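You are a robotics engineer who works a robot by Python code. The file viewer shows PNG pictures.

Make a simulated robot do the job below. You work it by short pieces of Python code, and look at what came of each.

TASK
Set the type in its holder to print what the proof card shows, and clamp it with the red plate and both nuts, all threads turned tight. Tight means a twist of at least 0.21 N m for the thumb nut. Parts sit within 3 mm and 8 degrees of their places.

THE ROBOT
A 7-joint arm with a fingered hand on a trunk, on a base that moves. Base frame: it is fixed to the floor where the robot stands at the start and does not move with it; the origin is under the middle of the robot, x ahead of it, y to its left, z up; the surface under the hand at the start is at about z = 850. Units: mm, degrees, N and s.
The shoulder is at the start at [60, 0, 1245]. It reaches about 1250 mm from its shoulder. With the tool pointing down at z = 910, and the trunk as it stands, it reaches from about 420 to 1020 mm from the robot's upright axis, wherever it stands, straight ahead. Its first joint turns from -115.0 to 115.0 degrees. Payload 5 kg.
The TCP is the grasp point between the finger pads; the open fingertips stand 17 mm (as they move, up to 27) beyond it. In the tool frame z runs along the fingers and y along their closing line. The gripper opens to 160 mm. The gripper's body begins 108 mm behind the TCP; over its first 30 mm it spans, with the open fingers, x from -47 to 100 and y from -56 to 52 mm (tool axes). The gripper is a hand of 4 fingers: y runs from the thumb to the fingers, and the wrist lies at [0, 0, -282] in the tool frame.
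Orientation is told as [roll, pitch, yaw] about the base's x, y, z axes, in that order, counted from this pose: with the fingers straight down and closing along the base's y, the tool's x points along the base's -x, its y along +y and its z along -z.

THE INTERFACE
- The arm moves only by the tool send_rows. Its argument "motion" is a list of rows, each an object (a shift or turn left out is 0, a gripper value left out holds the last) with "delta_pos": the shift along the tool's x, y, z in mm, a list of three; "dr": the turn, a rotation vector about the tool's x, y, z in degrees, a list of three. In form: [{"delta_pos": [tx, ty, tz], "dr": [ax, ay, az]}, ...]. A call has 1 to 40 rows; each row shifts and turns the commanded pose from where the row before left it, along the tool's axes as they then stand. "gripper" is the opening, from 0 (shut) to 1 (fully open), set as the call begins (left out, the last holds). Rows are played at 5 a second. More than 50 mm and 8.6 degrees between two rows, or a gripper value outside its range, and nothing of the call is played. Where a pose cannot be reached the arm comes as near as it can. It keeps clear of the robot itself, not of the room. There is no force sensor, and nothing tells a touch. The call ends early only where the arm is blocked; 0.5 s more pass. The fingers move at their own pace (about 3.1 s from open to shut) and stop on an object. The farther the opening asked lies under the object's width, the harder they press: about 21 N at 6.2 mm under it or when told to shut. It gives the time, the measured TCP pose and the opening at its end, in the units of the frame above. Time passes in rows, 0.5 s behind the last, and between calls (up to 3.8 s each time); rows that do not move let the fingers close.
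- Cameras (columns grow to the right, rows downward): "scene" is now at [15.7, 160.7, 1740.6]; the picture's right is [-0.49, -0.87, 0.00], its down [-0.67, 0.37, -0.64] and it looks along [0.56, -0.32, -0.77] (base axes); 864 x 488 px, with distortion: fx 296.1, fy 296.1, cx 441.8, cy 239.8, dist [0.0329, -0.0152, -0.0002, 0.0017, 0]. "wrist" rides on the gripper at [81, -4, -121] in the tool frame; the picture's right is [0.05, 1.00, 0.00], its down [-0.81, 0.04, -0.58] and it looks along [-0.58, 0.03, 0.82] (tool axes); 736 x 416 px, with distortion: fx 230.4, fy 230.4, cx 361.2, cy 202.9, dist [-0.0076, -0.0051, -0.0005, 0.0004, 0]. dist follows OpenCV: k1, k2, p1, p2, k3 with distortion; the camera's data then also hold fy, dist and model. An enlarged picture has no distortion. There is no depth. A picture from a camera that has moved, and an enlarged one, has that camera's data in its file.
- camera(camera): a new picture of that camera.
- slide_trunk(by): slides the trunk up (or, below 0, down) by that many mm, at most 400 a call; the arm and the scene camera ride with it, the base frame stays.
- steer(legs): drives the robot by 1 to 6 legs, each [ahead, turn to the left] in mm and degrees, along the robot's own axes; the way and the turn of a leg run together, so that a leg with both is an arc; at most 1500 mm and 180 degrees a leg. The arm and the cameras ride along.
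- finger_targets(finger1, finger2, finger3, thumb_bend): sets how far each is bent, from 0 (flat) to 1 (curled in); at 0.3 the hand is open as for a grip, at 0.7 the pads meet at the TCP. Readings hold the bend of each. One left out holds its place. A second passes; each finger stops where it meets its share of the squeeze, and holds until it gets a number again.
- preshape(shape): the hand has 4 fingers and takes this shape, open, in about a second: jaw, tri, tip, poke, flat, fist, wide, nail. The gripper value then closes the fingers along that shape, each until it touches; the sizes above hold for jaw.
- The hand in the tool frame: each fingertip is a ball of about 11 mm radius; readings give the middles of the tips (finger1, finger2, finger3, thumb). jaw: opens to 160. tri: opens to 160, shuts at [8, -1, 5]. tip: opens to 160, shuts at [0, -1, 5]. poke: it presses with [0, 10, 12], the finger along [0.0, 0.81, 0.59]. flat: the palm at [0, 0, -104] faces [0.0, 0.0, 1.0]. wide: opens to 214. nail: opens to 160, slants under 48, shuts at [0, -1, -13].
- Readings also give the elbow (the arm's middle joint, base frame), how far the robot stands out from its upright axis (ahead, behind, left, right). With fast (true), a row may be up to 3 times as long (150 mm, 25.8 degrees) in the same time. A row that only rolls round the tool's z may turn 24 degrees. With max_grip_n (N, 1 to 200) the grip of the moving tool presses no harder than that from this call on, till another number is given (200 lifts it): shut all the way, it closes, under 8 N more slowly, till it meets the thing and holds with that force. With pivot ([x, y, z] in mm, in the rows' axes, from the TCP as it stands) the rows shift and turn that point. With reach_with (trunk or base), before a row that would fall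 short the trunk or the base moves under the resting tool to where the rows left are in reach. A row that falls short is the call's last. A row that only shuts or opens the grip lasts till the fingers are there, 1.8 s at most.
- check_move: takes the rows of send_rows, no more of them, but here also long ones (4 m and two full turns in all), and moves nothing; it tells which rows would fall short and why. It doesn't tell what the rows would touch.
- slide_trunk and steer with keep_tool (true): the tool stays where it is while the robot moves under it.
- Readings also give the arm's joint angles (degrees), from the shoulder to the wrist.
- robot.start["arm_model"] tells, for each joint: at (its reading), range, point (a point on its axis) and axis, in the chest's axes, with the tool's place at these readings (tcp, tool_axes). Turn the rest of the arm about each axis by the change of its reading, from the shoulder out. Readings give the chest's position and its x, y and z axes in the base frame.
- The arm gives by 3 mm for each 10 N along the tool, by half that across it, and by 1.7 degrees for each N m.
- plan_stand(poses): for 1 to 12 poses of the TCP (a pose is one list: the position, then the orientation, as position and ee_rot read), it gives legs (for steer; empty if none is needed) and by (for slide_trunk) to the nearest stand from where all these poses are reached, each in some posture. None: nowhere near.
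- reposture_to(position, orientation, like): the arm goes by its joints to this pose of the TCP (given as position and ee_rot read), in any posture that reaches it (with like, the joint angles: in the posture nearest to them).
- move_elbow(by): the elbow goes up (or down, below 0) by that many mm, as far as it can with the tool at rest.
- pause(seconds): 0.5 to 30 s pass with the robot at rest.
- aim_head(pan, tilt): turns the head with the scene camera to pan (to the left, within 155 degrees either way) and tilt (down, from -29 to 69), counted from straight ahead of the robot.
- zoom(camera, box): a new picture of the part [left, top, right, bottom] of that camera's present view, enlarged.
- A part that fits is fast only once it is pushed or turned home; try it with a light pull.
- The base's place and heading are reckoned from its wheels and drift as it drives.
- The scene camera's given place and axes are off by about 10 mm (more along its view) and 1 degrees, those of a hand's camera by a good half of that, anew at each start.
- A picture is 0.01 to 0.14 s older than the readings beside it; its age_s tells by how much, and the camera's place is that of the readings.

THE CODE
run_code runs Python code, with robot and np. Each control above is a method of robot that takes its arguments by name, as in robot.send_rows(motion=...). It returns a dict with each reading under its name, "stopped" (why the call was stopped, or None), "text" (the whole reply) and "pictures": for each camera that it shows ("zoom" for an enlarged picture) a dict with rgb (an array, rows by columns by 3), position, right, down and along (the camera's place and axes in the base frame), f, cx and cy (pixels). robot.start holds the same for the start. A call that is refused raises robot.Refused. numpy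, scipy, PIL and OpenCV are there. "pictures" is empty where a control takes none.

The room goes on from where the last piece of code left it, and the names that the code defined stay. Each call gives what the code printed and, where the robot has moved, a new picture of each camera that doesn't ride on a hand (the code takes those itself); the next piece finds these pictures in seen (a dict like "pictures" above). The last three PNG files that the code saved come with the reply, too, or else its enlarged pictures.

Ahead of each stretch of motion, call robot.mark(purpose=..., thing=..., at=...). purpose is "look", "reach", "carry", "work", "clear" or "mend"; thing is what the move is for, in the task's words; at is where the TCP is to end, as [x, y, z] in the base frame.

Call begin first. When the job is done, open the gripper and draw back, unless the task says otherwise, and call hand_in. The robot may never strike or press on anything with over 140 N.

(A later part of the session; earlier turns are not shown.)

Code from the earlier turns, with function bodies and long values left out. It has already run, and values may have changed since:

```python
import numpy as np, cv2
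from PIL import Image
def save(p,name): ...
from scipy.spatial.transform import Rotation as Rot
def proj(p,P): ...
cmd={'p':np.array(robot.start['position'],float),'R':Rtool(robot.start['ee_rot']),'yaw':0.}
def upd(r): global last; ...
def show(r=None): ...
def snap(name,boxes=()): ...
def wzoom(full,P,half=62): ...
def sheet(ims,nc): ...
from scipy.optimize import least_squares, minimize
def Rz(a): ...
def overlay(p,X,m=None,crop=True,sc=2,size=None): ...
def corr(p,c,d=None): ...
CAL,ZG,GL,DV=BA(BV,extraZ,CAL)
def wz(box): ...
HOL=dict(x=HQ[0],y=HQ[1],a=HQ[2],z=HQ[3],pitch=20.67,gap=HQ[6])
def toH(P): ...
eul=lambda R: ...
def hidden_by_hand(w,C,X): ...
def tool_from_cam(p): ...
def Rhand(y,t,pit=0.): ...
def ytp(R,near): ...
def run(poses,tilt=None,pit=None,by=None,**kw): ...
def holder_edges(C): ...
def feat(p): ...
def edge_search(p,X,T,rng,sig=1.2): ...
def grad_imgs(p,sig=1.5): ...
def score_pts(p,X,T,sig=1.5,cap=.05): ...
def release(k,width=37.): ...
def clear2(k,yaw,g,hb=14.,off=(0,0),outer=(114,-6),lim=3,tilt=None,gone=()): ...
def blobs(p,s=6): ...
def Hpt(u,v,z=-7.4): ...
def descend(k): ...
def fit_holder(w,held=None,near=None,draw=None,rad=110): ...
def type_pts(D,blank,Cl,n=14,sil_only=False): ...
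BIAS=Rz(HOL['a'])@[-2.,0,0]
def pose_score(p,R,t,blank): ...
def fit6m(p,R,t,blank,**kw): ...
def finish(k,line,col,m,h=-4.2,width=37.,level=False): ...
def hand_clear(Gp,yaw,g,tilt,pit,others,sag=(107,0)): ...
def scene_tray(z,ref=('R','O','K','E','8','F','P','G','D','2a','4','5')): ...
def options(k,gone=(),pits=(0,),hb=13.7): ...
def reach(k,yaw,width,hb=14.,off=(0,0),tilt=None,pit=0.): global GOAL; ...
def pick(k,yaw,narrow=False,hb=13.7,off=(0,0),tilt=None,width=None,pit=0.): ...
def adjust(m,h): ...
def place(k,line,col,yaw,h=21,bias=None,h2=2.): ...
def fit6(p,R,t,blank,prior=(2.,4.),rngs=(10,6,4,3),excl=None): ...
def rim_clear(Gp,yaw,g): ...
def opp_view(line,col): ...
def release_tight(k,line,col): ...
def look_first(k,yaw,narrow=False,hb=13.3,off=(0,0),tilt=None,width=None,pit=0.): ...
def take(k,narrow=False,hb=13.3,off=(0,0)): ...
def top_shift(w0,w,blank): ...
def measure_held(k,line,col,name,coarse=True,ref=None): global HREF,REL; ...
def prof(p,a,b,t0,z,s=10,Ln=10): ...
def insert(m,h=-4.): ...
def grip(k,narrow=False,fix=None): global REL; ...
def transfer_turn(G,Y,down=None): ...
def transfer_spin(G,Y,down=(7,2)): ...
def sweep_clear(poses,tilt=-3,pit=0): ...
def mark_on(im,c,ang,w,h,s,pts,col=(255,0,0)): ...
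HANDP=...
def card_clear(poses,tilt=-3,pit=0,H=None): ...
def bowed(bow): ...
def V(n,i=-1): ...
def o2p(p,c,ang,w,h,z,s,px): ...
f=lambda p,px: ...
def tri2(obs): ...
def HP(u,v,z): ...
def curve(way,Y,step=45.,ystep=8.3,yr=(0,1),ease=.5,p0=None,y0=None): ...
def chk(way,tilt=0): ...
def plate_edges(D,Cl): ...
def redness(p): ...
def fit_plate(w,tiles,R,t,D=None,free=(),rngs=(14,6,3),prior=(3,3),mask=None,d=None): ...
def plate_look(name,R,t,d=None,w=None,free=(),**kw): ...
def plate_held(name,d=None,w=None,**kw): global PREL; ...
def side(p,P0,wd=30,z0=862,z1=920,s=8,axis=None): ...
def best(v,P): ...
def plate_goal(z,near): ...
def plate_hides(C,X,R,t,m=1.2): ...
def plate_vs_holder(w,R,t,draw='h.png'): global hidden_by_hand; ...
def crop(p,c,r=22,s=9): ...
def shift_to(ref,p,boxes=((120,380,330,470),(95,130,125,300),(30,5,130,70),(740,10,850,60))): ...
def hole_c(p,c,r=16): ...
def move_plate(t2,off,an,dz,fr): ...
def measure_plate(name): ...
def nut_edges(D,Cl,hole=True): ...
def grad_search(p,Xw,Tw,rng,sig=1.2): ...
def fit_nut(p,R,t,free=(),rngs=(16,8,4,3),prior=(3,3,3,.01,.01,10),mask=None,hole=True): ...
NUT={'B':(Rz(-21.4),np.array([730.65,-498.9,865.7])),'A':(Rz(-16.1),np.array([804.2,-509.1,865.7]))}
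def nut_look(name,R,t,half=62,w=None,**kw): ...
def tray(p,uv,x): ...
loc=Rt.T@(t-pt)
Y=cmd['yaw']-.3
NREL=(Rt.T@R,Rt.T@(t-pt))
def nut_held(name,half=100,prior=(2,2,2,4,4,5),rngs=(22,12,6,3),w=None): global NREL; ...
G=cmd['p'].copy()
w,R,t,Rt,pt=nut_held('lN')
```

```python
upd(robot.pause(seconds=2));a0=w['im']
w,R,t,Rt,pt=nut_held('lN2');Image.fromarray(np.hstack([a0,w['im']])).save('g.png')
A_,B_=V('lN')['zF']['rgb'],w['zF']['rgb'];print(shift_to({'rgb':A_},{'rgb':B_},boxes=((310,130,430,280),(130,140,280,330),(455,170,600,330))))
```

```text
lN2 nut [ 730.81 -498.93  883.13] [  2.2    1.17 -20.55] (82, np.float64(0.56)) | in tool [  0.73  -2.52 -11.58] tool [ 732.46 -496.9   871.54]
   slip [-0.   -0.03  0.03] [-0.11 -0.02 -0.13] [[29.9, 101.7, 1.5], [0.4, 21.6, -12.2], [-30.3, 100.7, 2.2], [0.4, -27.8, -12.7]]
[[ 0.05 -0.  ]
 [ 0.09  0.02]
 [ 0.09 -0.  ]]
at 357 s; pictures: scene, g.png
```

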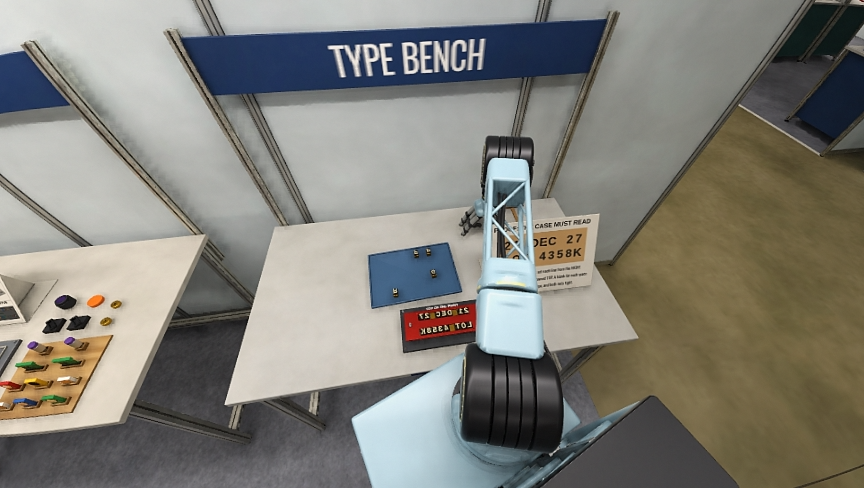

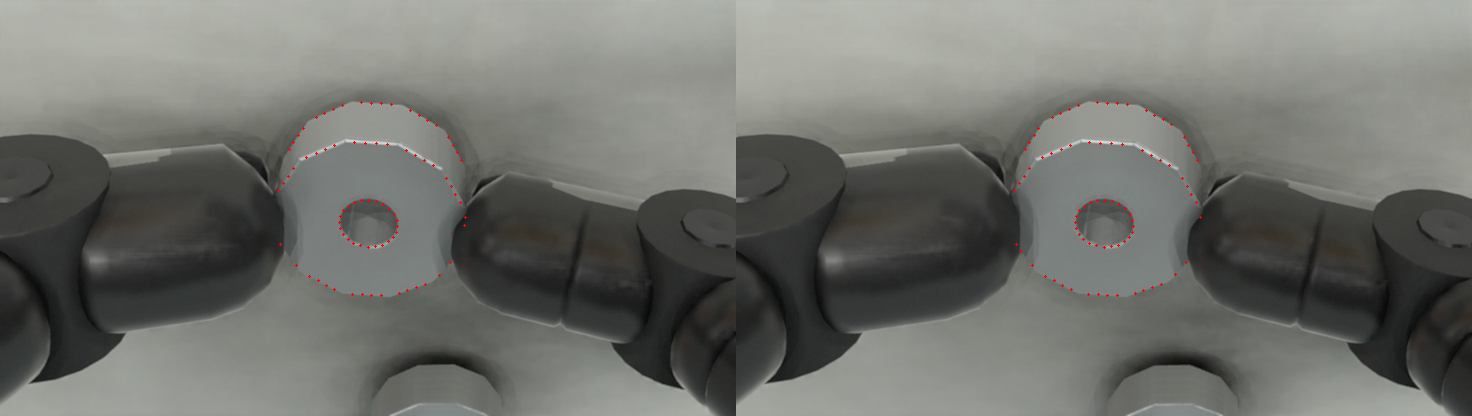

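```python
Y=70.;Rg=Rhand(Y,0);STL=HP(0,124.6,906.4);STR=HP(0,-124.6,906.4)
G=STL+[0,0,34+11.5]-Rg@NREL[1]+BIAS-[0,0,1.5]
p0=cmd['p']+[0,0,8];ps=[(p0,cmd['yaw'])]+curve([p0+[0,0,18],HP(425,-190,940),HP(330,-30,955),HP(130,100,952),G],Y,step=42,ease=.6,p0=p0,yr=(.2,.95))
HN=[([s*30,y_,z_],12) for s in(-1,1) for y_,z_ in((101,2),(100,-45))]+HANDP[8:]
print(len(ps),card_clear(ps,0,0,HN),min(P[2] for P,_ in ps[6:]));assert card_clear(ps,0,0,HN)[0]>30
run(ps);show();print(last["joints allow a turn about the tool's z of"],last['joint angles'])
w,R,t,Rt,pt=nut_held('pN');save(w['full'],'b.png')
```

```text
27 (42.9, [81, 0, -121], array([ 652., -342., 1071.]), -8) 937.4449851858657
t 363.1 pos [450.8, 15.0, 940.3] rot [-0.1, 0.1, 70.1] w 24.3 stopped None | cmd [448.42  17.18 938.82] 70.0
[360.0, -110.0] [-7.5, 49.9, -5.2, 137.9, -26.4, -8.7, -129.9]
pN nut [451.61  13.01 948.69] [ 2.17  0.22 70.44] (85, np.float64(0.5)) | in tool [-0.73 -2.49 -8.68] tool [449.02  13.15 940.01]
   slip [-1.46  0.03  2.91] [ 0.05 -1.33  0.74] [[29.9, 101.7, 1.5], [0.4, 21.6, -12.2], [-30.3, 100.7, 2.2], [0.4, -27.8, -12.7]]
at 363 s; pictures: scene, g.png, b.png
```

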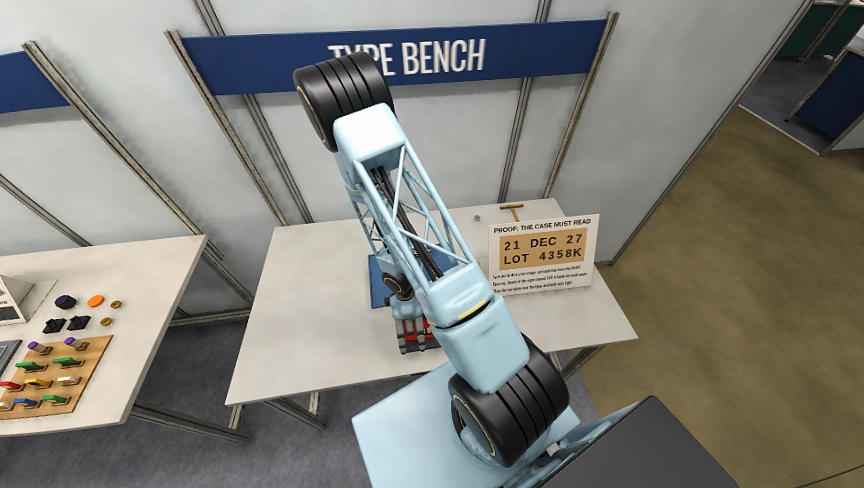

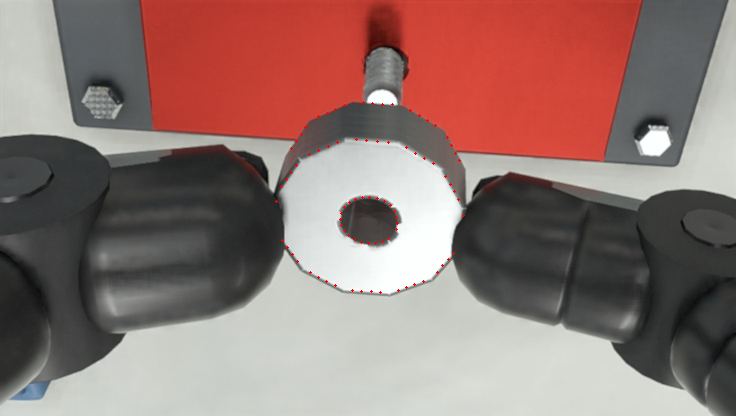

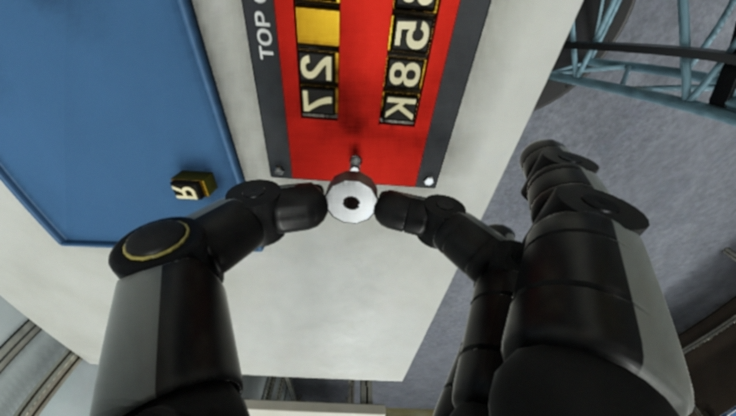

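```python
print('nut axis in tool',np.degrees(NREL[0][:,2][:2]))
NREL=(NREL[0],np.array([.6,-2.5,-11.4]))
PLW=(Rz(HOL['a']+90),HP(0,0,887.95))
def nut_mask(w,X,extra=None):
    C=corr(w['full'],CAL)['position'];Rt,pt=tool_from_cam(corr(w['full'],CAL));ok=~hidden_by_hand(w,C,X)
    for c in ([pt+Rt@(NREL[1]+[0,0,5])] if extra is None else extra):
        v=X-C;v/=np.linalg.norm(v,axis=1)[:,None];ok&=np.linalg.norm(np.cross(c-C,v),axis=1)>18
    return ok
def plate_ref(w,s,extra=None):
    fc=corr(w['full'],CAL);R,t=PLW
    if 'pt' not in w:
        w['pt']=[]
        for x,y,hw in((128,0,115),(88,0,115),(45,0,130),(125,45,62),(125,-45,62)):
            P=t+R@[s*x,y,0];uv=proj(fc,P)[0]
            if (P-fc['position'])@fc['along']>30 and -20<uv[0]<756 and -20<uv[1]<436: w['pt'].append(wzoom(fc,P,hw))
    R,t,DD,e,ims=fit_plate(w,w['pt'],R,t,rngs=(16,7,3),prior=(1.5,.15),mask=lambda X:nut_mask(w,X,extra));Image.fromarray(sheet(ims,2)).save('a.png')
    print('plate',toH(t+R@[s*124.6,0,0])[0],eul(Rz(-HOL['a'])@R),e);return R,t
Rp,tp=plate_ref(w,1)
zs_=wzoom(corr(w['full'],CAL),STL-[0,0,6],30);q=corr(zs_,CAL);S0=tp+Rp@[124.6,0,18.45]
a=np.radians(np.arange(0,360,15));ring=np.c_[np.cos(a),np.sin(a),0*a]
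Image.fromarray(overlay(q,np.r_[S0+ring*3.,S0+ring*4.65-[0,0,18.45],[S0]],sc=2)).save('b.png')
```

```text
nut axis in tool [-0.14 -2.26]
plate [ -1.2  124.43  14.6 ] [ 0.02  0.08 89.94] (283, np.float64(0.18))
at 363 s; pictures: a.png, b.png
```

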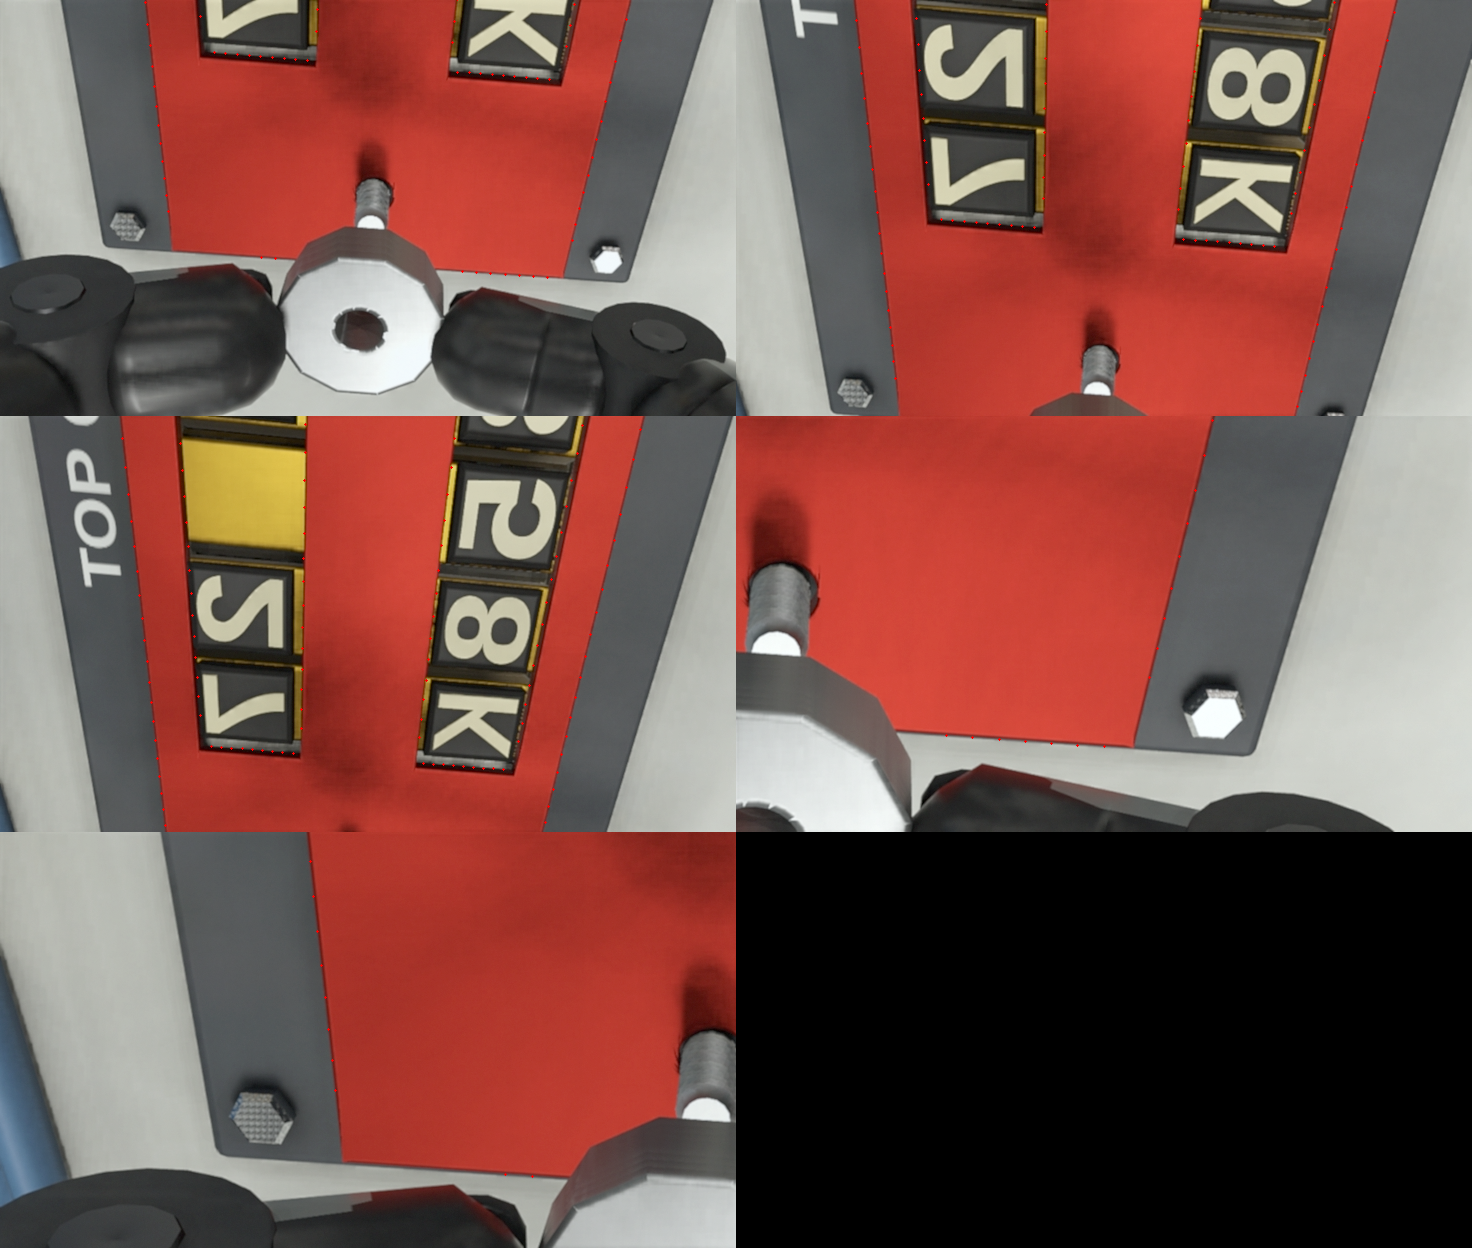

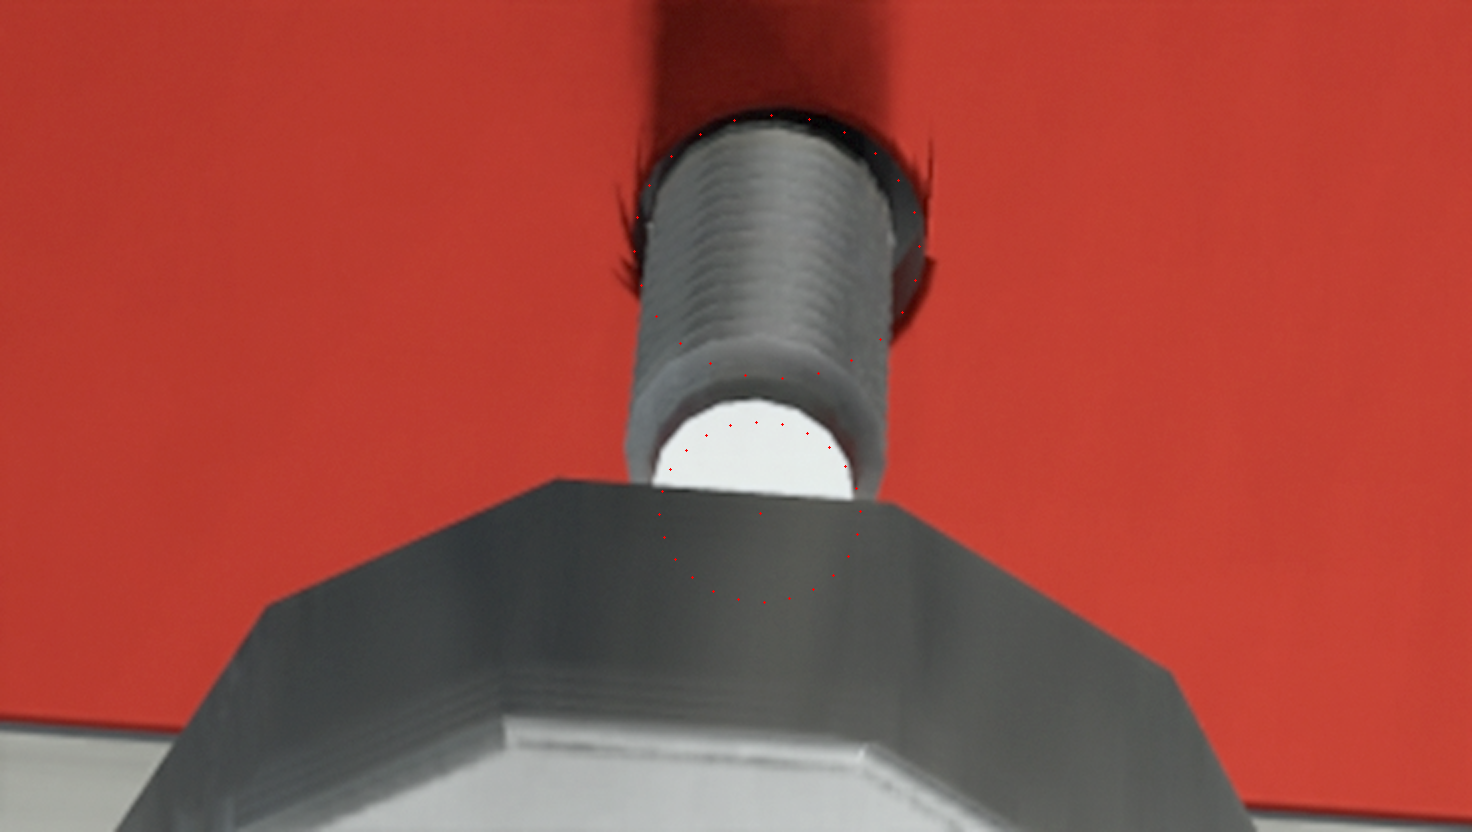

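```python
SPL={1:np.array([124.05,-.25,18.3]),-1:np.array([-125.2,-.6,18.3])}
def nut_off(w,s,Rp,tp):
    Rt,pt=tool_from_cam(corr(w['full'],CAL));Rn=Rt@NREL[0];bot=pt+Rt@NREL[1]-Rn[:,2]*11.5;o=bot-(tp+Rp@SPL[s])
    print('nut bottom - stud top (u,v,z)',o@Rz(HOL['a']),'tilt',np.degrees(Rn[:2,2]));return o
o=nut_off(w,1,Rp,tp)
G=cmd['p']-o+[0,0,2.5];D=o[2]-2.5
run([(G+[0,0,D*f],cmd['yaw']) for f in(.92,.7,.45,.22,.07,0)]);show()
w=snap('pN1');w['zF']=wz([258,140,458,253]);Rp,tp=plate_ref(w,1);o=nut_off(w,1,Rp,tp);save(w['zF'],'b.png')
```

```text
nut bottom - stud top (u,v,z) [ 0.44 -2.77 33.49] tilt [ 2.12 -0.52]
t 364.8 pos [452.0, 17.8, 908.0] rot [-0.1, 0.1, 70.1] w 24.3 stopped None | cmd [448.98  19.93 907.82] 70.0
plate [ -2.73 125.6   14.8 ] [-0.04  0.01 89.96] (212, np.float64(0.18))
nut bottom - stud top (u,v,z) [ 0.36 -0.1   1.88] tilt [ 2.07 -0.49]
at 365 s; pictures: scene, a.png, b.png
```

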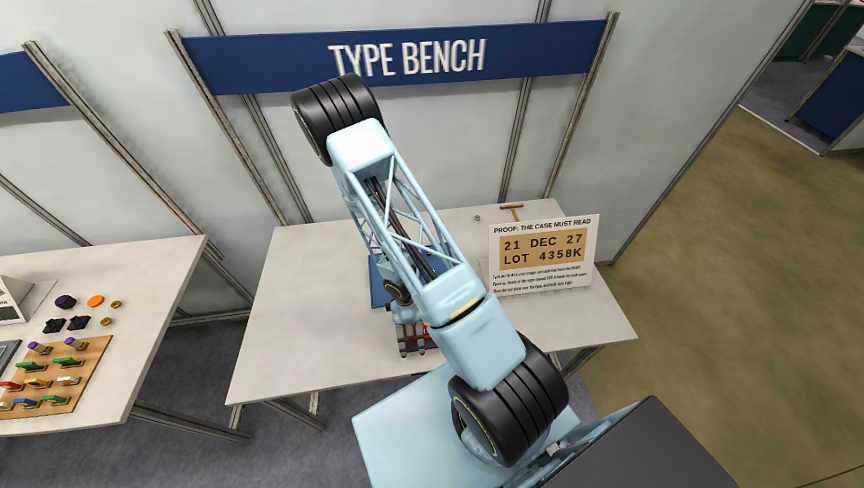

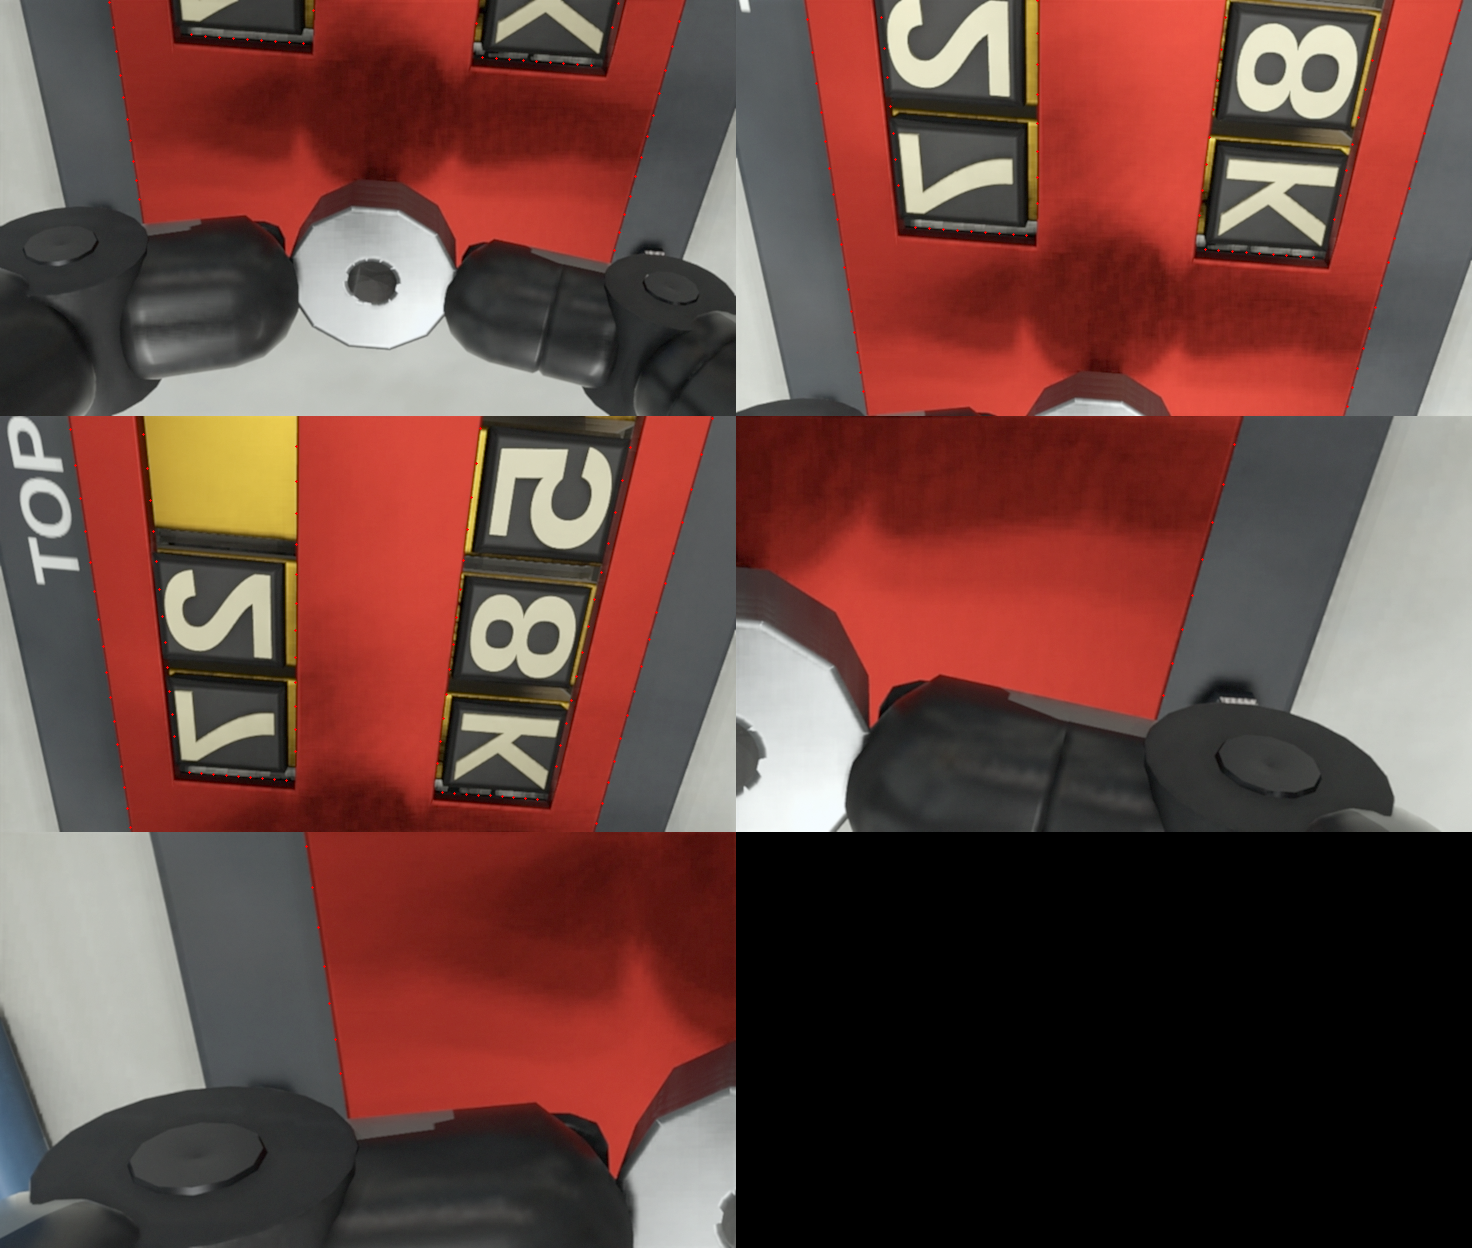

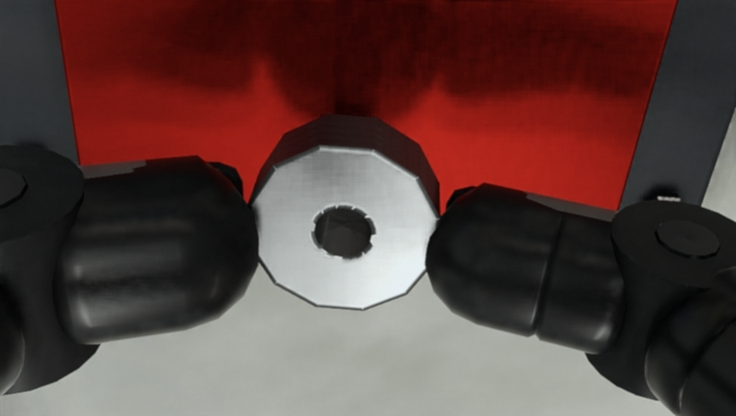

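```python
def hand_view(w,key='zF',c=(0,-2.5,-8),half=26,n=480):
    p=corr(w[key] if isinstance(key,str) else key,CAL);Rt,pt=tool_from_cam(p);P=pt+Rt@np.array(c,float);v=P-p['position'];v/=np.linalg.norm(v)
    rt=Rt[:,1]-v*(Rt[:,1]@v);rt/=np.linalg.norm(rt);dn=np.cross(v,rt);a,b=np.meshgrid(np.linspace(-half,half,n),np.linspace(-half,half,n))
    uv=proj(p,(P+a[...,None]*rt+b[...,None]*dn).reshape(-1,3)).reshape(n,n,2).astype(np.float32);im=cv2.remap(p['rgb'],uv[...,0],uv[...,1],cv2.INTER_CUBIC)
    im=(255*(im/255.)**.6).astype(np.uint8);im[::40,::4]=(0,255,0);im[::4,n//2]=(0,255,0);return im
Image.fromarray(np.hstack([hand_view(V(n)) for n in('lN2','pN','pN1')])).save('a.png');print(last['fingertips'])
```

```text
[[29.9, 101.7, 1.5], [0.7, 20.5, -11.8], [-30.3, 100.7, 2.2], [0.4, -27.8, -12.7]]
at 365 s; pictures: a.png
```

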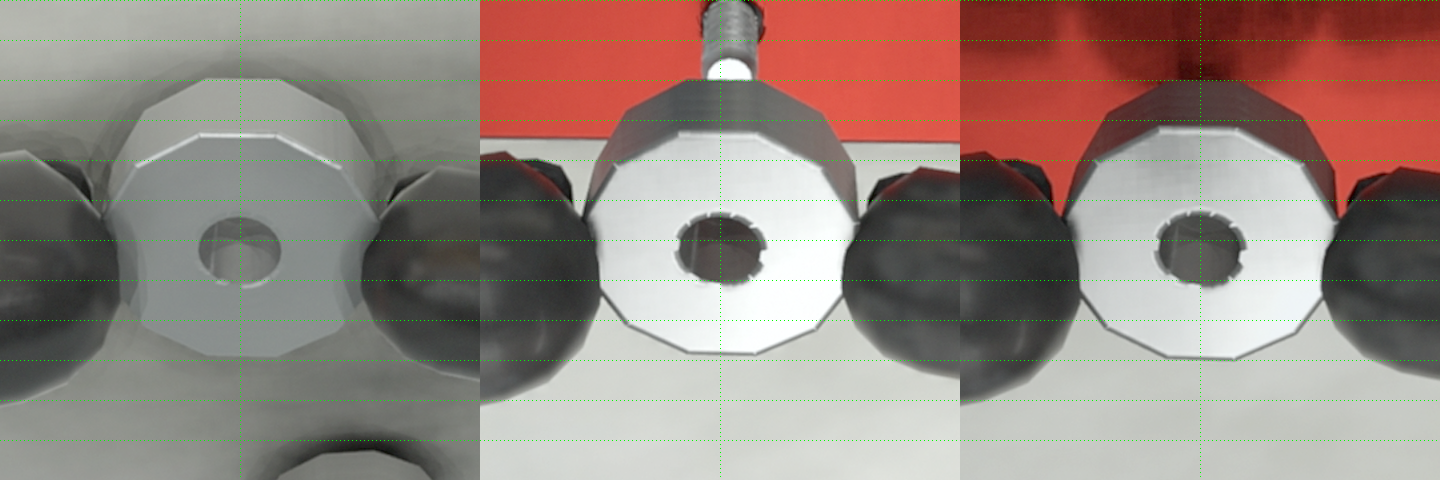

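```python
G=cmd['p']-Rz(HOL['a'])@[.25,0,0]-[0,0,3.5]
robot.mark(purpose="carry",thing="nut",at=G.tolist())
run([(G+[0,0,h],cmd['yaw']) for h in(2.2,1,0)]);show();print(last['fingertips'])
w=snap('pN2');w['zF']=wz([258,140,458,253]);Rp,tp=plate_ref(w,1);o=nut_off(w,1,Rp,tp)
Image.fromarray(np.hstack([hand_view(V(n)) for n in('pN','pN1','pN2')])).save('a.png')
```

```text
t 365.8 pos [452.8, 18.1, 905.4] rot [-0.2, 0.1, 70.1] w 6.3 stopped None | cmd [448.75  20.02 904.32] 70.0
[[30.5, 125.9, -14.7], [-1.0, 10.4, -11.6], [-30.9, 124.6, -13.8], [-0.5, -17.1, -14.5]]
plate [ -0.34 125.73  15.61] [-0.08 -0.04 89.97] (207, np.float64(0.19))
nut bottom - stud top (u,v,z) [ 0.81  0.43 -0.69] tilt [ 1.95 -0.5 ]
at 366 s; pictures: scene, a.png
```

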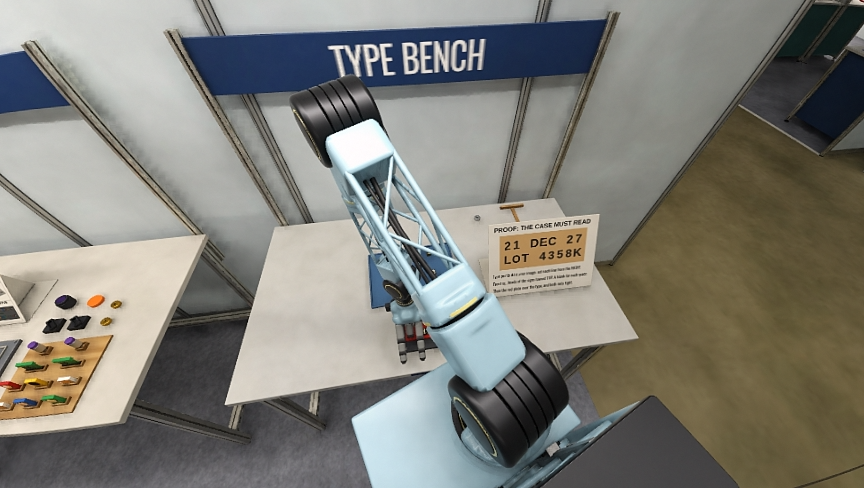

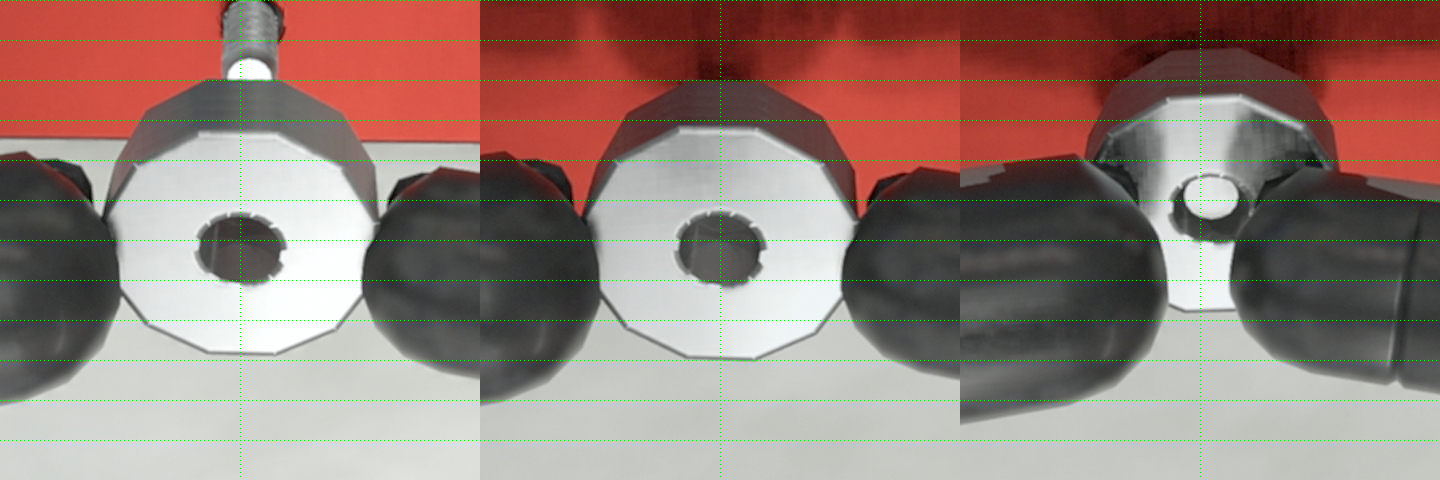

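```python
w=snap('pN3');w['zF']=wz([278,130,438,220]);Rp,tp=plate_ref(w,1);p=corr(w['zF'],CAL);S=tp+Rp@SPL[1];ims=[]
for h in(-3,0,3):
    R,t,DD,e,im=fit_nut(p,Rz(70),S+[0,0,h],prior=(.3,.3,4,1,1,8),mask=lambda X:~hidden_by_hand(w,p['position'],X),rngs=(14,8,4,3));print(t-S,eul(R),e);ims.append(im)
Image.fromarray(sheet([w['zF']['rgb']]+ims,2)).save('a.png')
```

```text
plate [ -0.33 125.73  15.62] [-0.07 -0.04 89.97] (204, np.float64(0.19))
[-0.89 -2.67  0.62] [ -2.13 -13.21  72.32] (33, np.float64(0.39))
[0.32 1.36 1.31] [-1.64 -0.66 71.98] (33, np.float64(0.28))
[0.28 1.25 1.55] [-1.62 -0.74 72.01] (33, np.float64(0.29))
at 366 s; pictures: a.png
```

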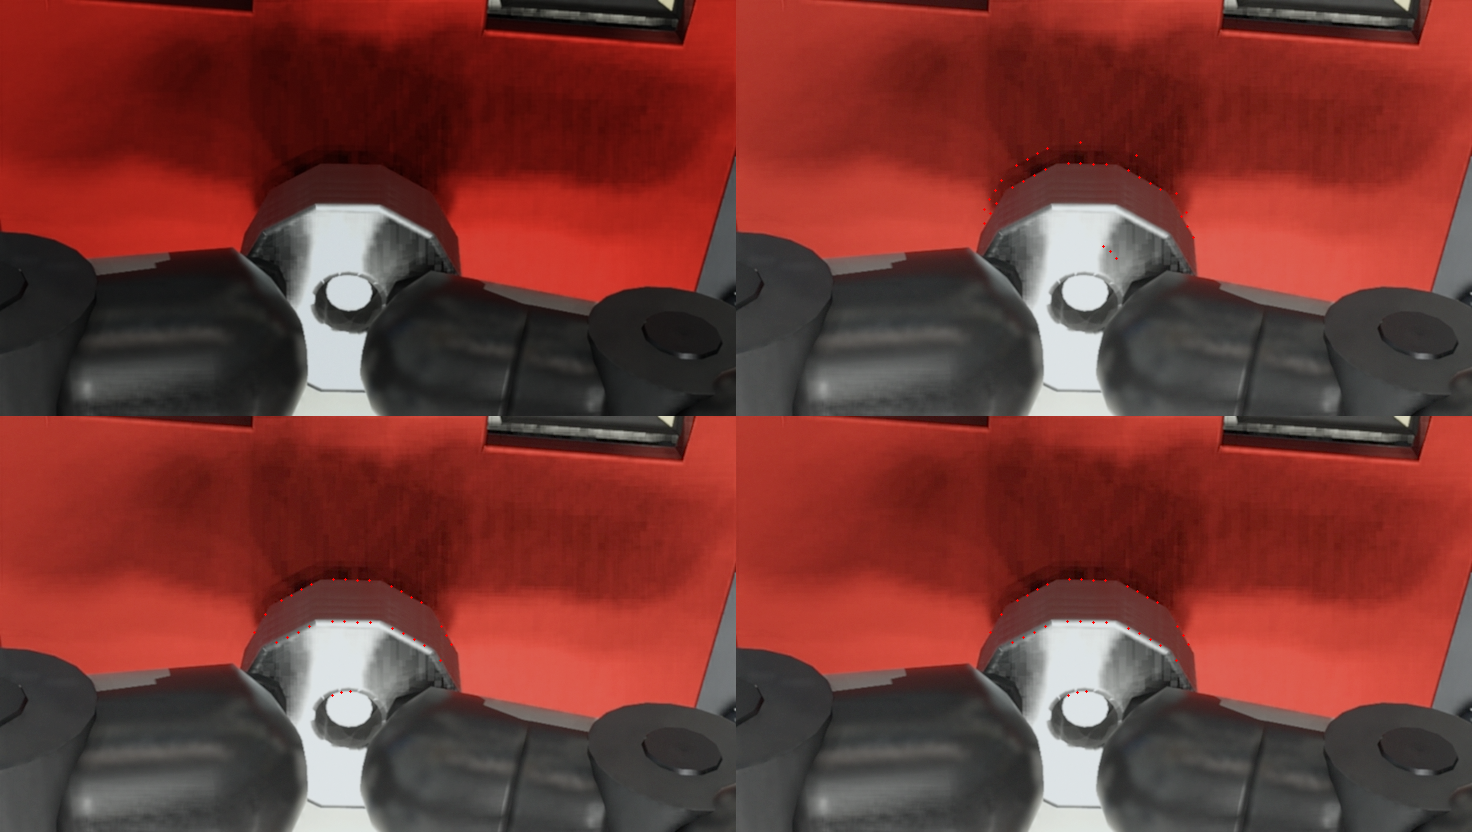

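```python
CS=np.r_[STL[:2]-[3.0,-3.2],0.];print(CS)
robot.mark(purpose="reach",thing="nut",at=(CS+[0,0,908]).tolist())
G=CS+[0,0,934];run([(cmd['p']+[0,0,5],70.),(G-[0,0,14],78.),(G-[0,0,4],86.),(G,94.)])
upd(robot.preshape(shape='tip'));show()
def nut_on(name,s,h0,yaw0,half=80,w=None,ref=True):
    w=w or snap(name);fc=corr(w['full'],CAL);St=(STL if s>0 else STR)
    if ref: Rp,tp=plate_ref(w,s,extra=[St+[0,0,h0-6]]);S=tp+Rp@SPL[s]
    else: S=St
    w['zF']=wzoom(fc,S+[0,0,h0-4],half);p=corr(w['zF'],CAL);best=None
    for dh in(-2,0,2):
        for dy in(-10,0,10):
            r=fit_nut(p,Rz(yaw0+dy),S+[0,0,h0+dh],prior=(.15,.15,4,.3,.3,10) if ref else (1,1,2,.3,.3,10),mask=lambda X:~hidden_by_hand(w,p['position'],X),rngs=(12,6,3))
            sc_=r[3][1]/max(r[3][0],1)
            if best is None or sc_<best[0]: best=(sc_,r)
    R,t,DD,e,im=best[1];Rt,pt=tool_from_cam(p);w['im']=im;Image.fromarray(np.hstack([w['zF']['rgb'],im])).save('g.png');w['S']=S
    print(name,'nut top - stud top',t-S,'ang',eul(R),e,'| stud top in tool',Rt.T@(S-pt),'nut top in tool',Rt.T@(t-pt));return w,R,t,S,Rt,pt
w,R,t,S,Rt,pt=nut_on('n1',1,2.3,72,half=62)
```

```text
[449.42  18.13   0.  ]
t 368.1 pos [452.1, 16.6, 936.3] rot [0.0, 0.3, 93.9] w 159.1 stopped None | cmd [449.42  18.13 934.  ] 94.0
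plate [ -0.71 124.78  14.02] [ 0.26  0.2  89.95] (319, np.float64(0.33))
n1 nut top - stud top [-0.28  2.06 -1.12] ang [-1.27  0.22 72.55] (89, np.float64(0.38)) | stud top in tool [-0.84 -1.23 28.22] nut top in tool [-2.92 -1.09 29.33]
at 368 s; pictures: scene, a.png, g.png
```

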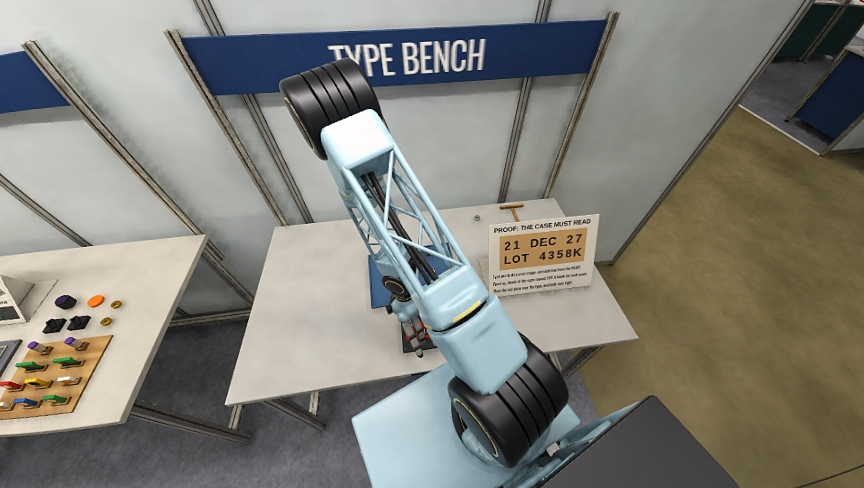

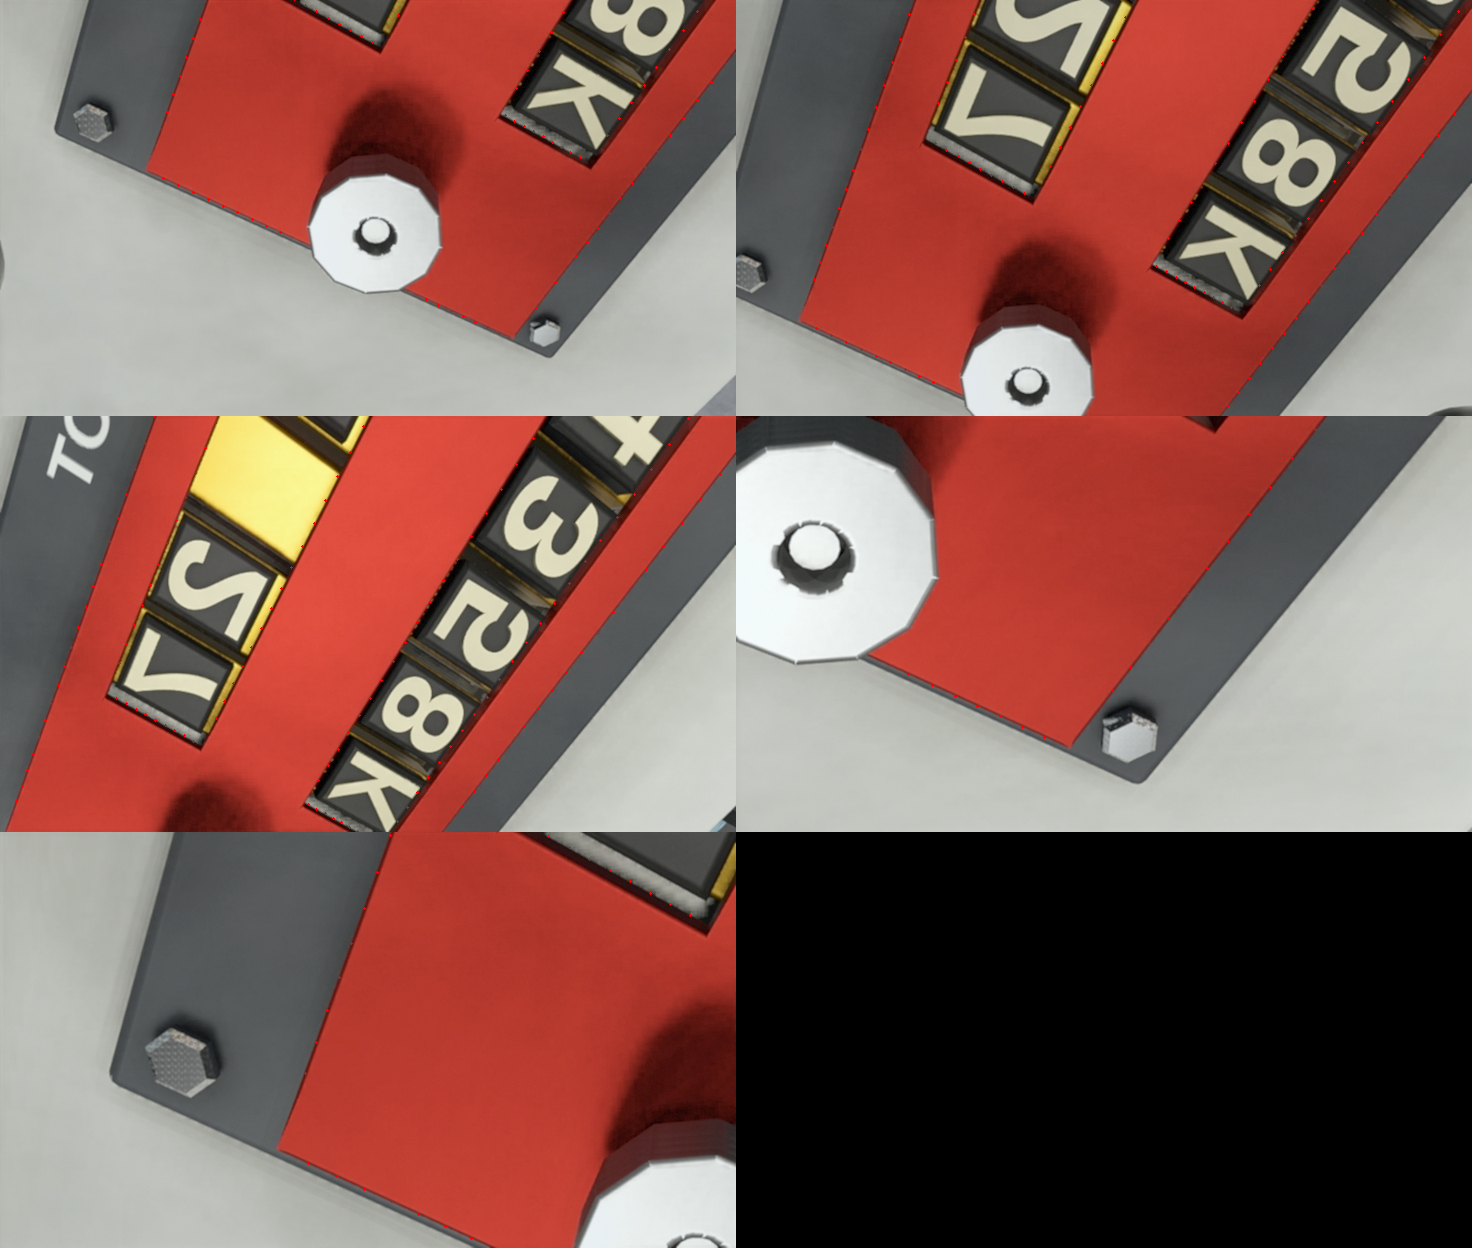

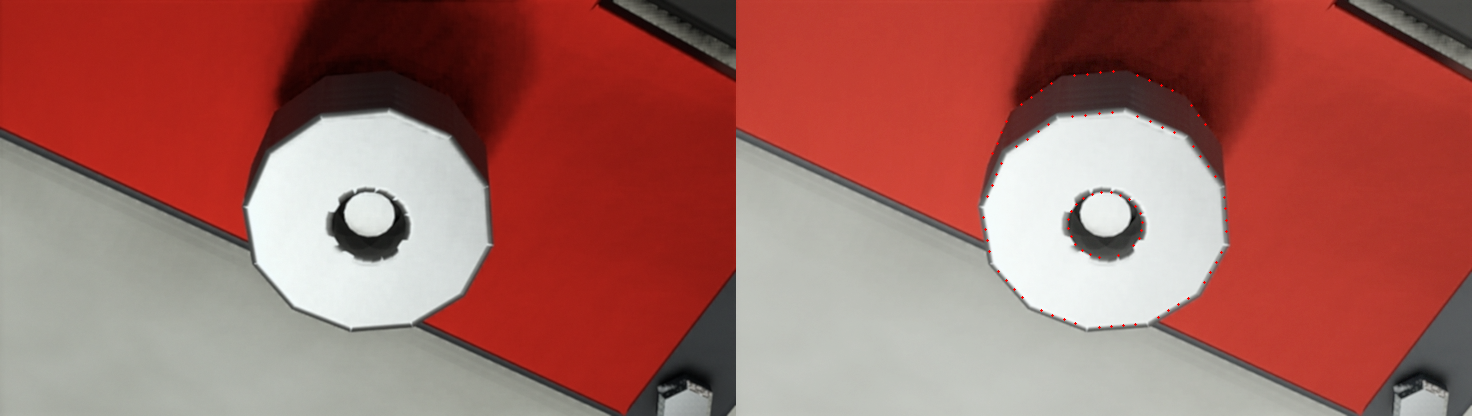

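```python
def disc_fit(p,S,r=2.98):
    a=np.radians(np.arange(0,360,12));X=np.c_[np.cos(a),np.sin(a),0*a];T=np.c_[-np.sin(a),np.cos(a),0*a];x=np.zeros(2)
    for rng in(9,5,3):
        m_,nn,good=grad_search(p,S+np.r_[x,0]+X*r,T,rng);x=least_squares(lambda x:np.r_[((proj(p,S+np.r_[x,0]+X*r)-m_)*nn).sum(1)[good],x/5],x,loss='cauchy',f_scale=1.).x
    return S+np.r_[x,0],proj(p,S+np.r_[x,0]+X*r)
def nut_h(name,s,h0,yaw0,half=62,w=None,ref=True):
    w=w or snap(name);fc=corr(w['full'],CAL);S=(STL if s>0 else STR)
    if ref: Rp,tp=plate_ref(w,s,extra=[S+[0,0,h0-6]]);S=tp+Rp@SPL[s]
    w['zF']=wzoom(fc,S+[0,0,h0-3],half);p=corr(w['zF'],CAL);S2,ring=disc_fit(p,S);best=None
    for dh in(-2,0,2):
        for dy in(-10,0,10):
            r=fit_nut(p,Rz(yaw0+dy),S2+[0,0,h0+dh],free=[0],prior=(.002,.002,4,.002,.002,10),mask=lambda X:~hidden_by_hand(w,p['position'],X),rngs=(12,6,3),hole=False)
            sc_=r[3][1]/max(r[3][0],1)
            if best is None or sc_<best[0]: best=(sc_,r)
    R,t,DD,e,im=best[1];Rt,pt=tool_from_cam(p)
    for u in ring: cv2.circle(im,(int(round(u[0])),int(round(u[1]))),1,(0,255,0),-1)
    w['im']=im;Image.fromarray(np.hstack([(255*(w['zF']['rgb']/255.)**.7).astype(np.uint8),im])).save('g.png');ya=(eul(R)[2]-ytp(Rt,0)[0]+15)%30-15
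    print(name,'nut top - stud top %.2f'%(t-S2)[2],'flats %.1f (vs hand %.1f)'%(eul(R)[2]%30,ya),'r %.2f'%DD[0],e,'disc moved',(S2-S)[:2],'| stud top in tool',Rt.T@(S2-pt));return (t-S2)[2],ya,Rt.T@(S2-pt),Rt
h,ya,loc,Rt=nut_h('n1',1,2.7,72.5,w=V('n1'))
Y=132.5;G=cmd['p']+Rt@loc-Rhand(Y,0)@[0,-.7,0]+[0,0,h-6.5+5.5];print(G)
ps=[(G+[0,0,hh],y) for hh,y in zip((25,24,23,22,21,20,19,17,14,10,6,3,1,0),(97,101,106,111,116,121,126,130,132,Y,Y,Y,Y,Y))]
run(ps[:10],gripper=37/160);show();print(last['fingertips'])
run(ps[10:]);show();print(last['fingertips'],last['joint angles'],last["joints allow a turn about the tool's z of"])
h,ya,loc,Rt=nut_h('n2',1,h,72.5,half=80)
```

```text
plate [ -0.71 124.78  14.02] [ 0.26  0.2  89.95] (319, np.float64(0.33))
n1 nut top - stud top 2.61 flats 12.7 (vs hand 8.9) r 14.64 (67, np.float64(0.4)) disc moved [-0.07  0.05] | stud top in tool [-0.9  -1.17 28.22]
[450.04  18.47 907.39]
t 370.6 pos [451.1, 16.9, 917.8] rot [0.0, 0.2, 132.8] w 40.9 stopped None | cmd [450.04  18.47 917.39] 132.5
[[29.9, 123.3, -14.1], [0.7, 28.1, 5.9], [-29.7, 123.1, -13.5], [-0.7, -36.4, 3.4]]
t 371.8 pos [452.2, 17.1, 907.5] rot [0.1, 0.2, 132.7] w 38.6 stopped None | cmd [450.04  18.47 907.39] 132.5
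[[30.1, 121.9, -11.9], [0.7, 29.1, 6.0], [-30.0, 125.9, -15.3], [-0.1, -32.0, 3.8]] [-24.6, 58.0, -21.8, 135.8, -58.0, -21.6, -153.9] [360.0, -50.0]
plate [ -1.5  124.99  13.41] [ 0.21  0.14 90.1 ] (190, np.float64(0.25))
n2 nut top - stud top 2.68 flats 12.6 (vs hand -0.1) r 14.78 (65, np.float64(0.26)) disc moved [0.23 0.02] | stud top in tool [-0.53 -0.31  1.79]
at 372 s; pictures: scene, a.png, g.png
```

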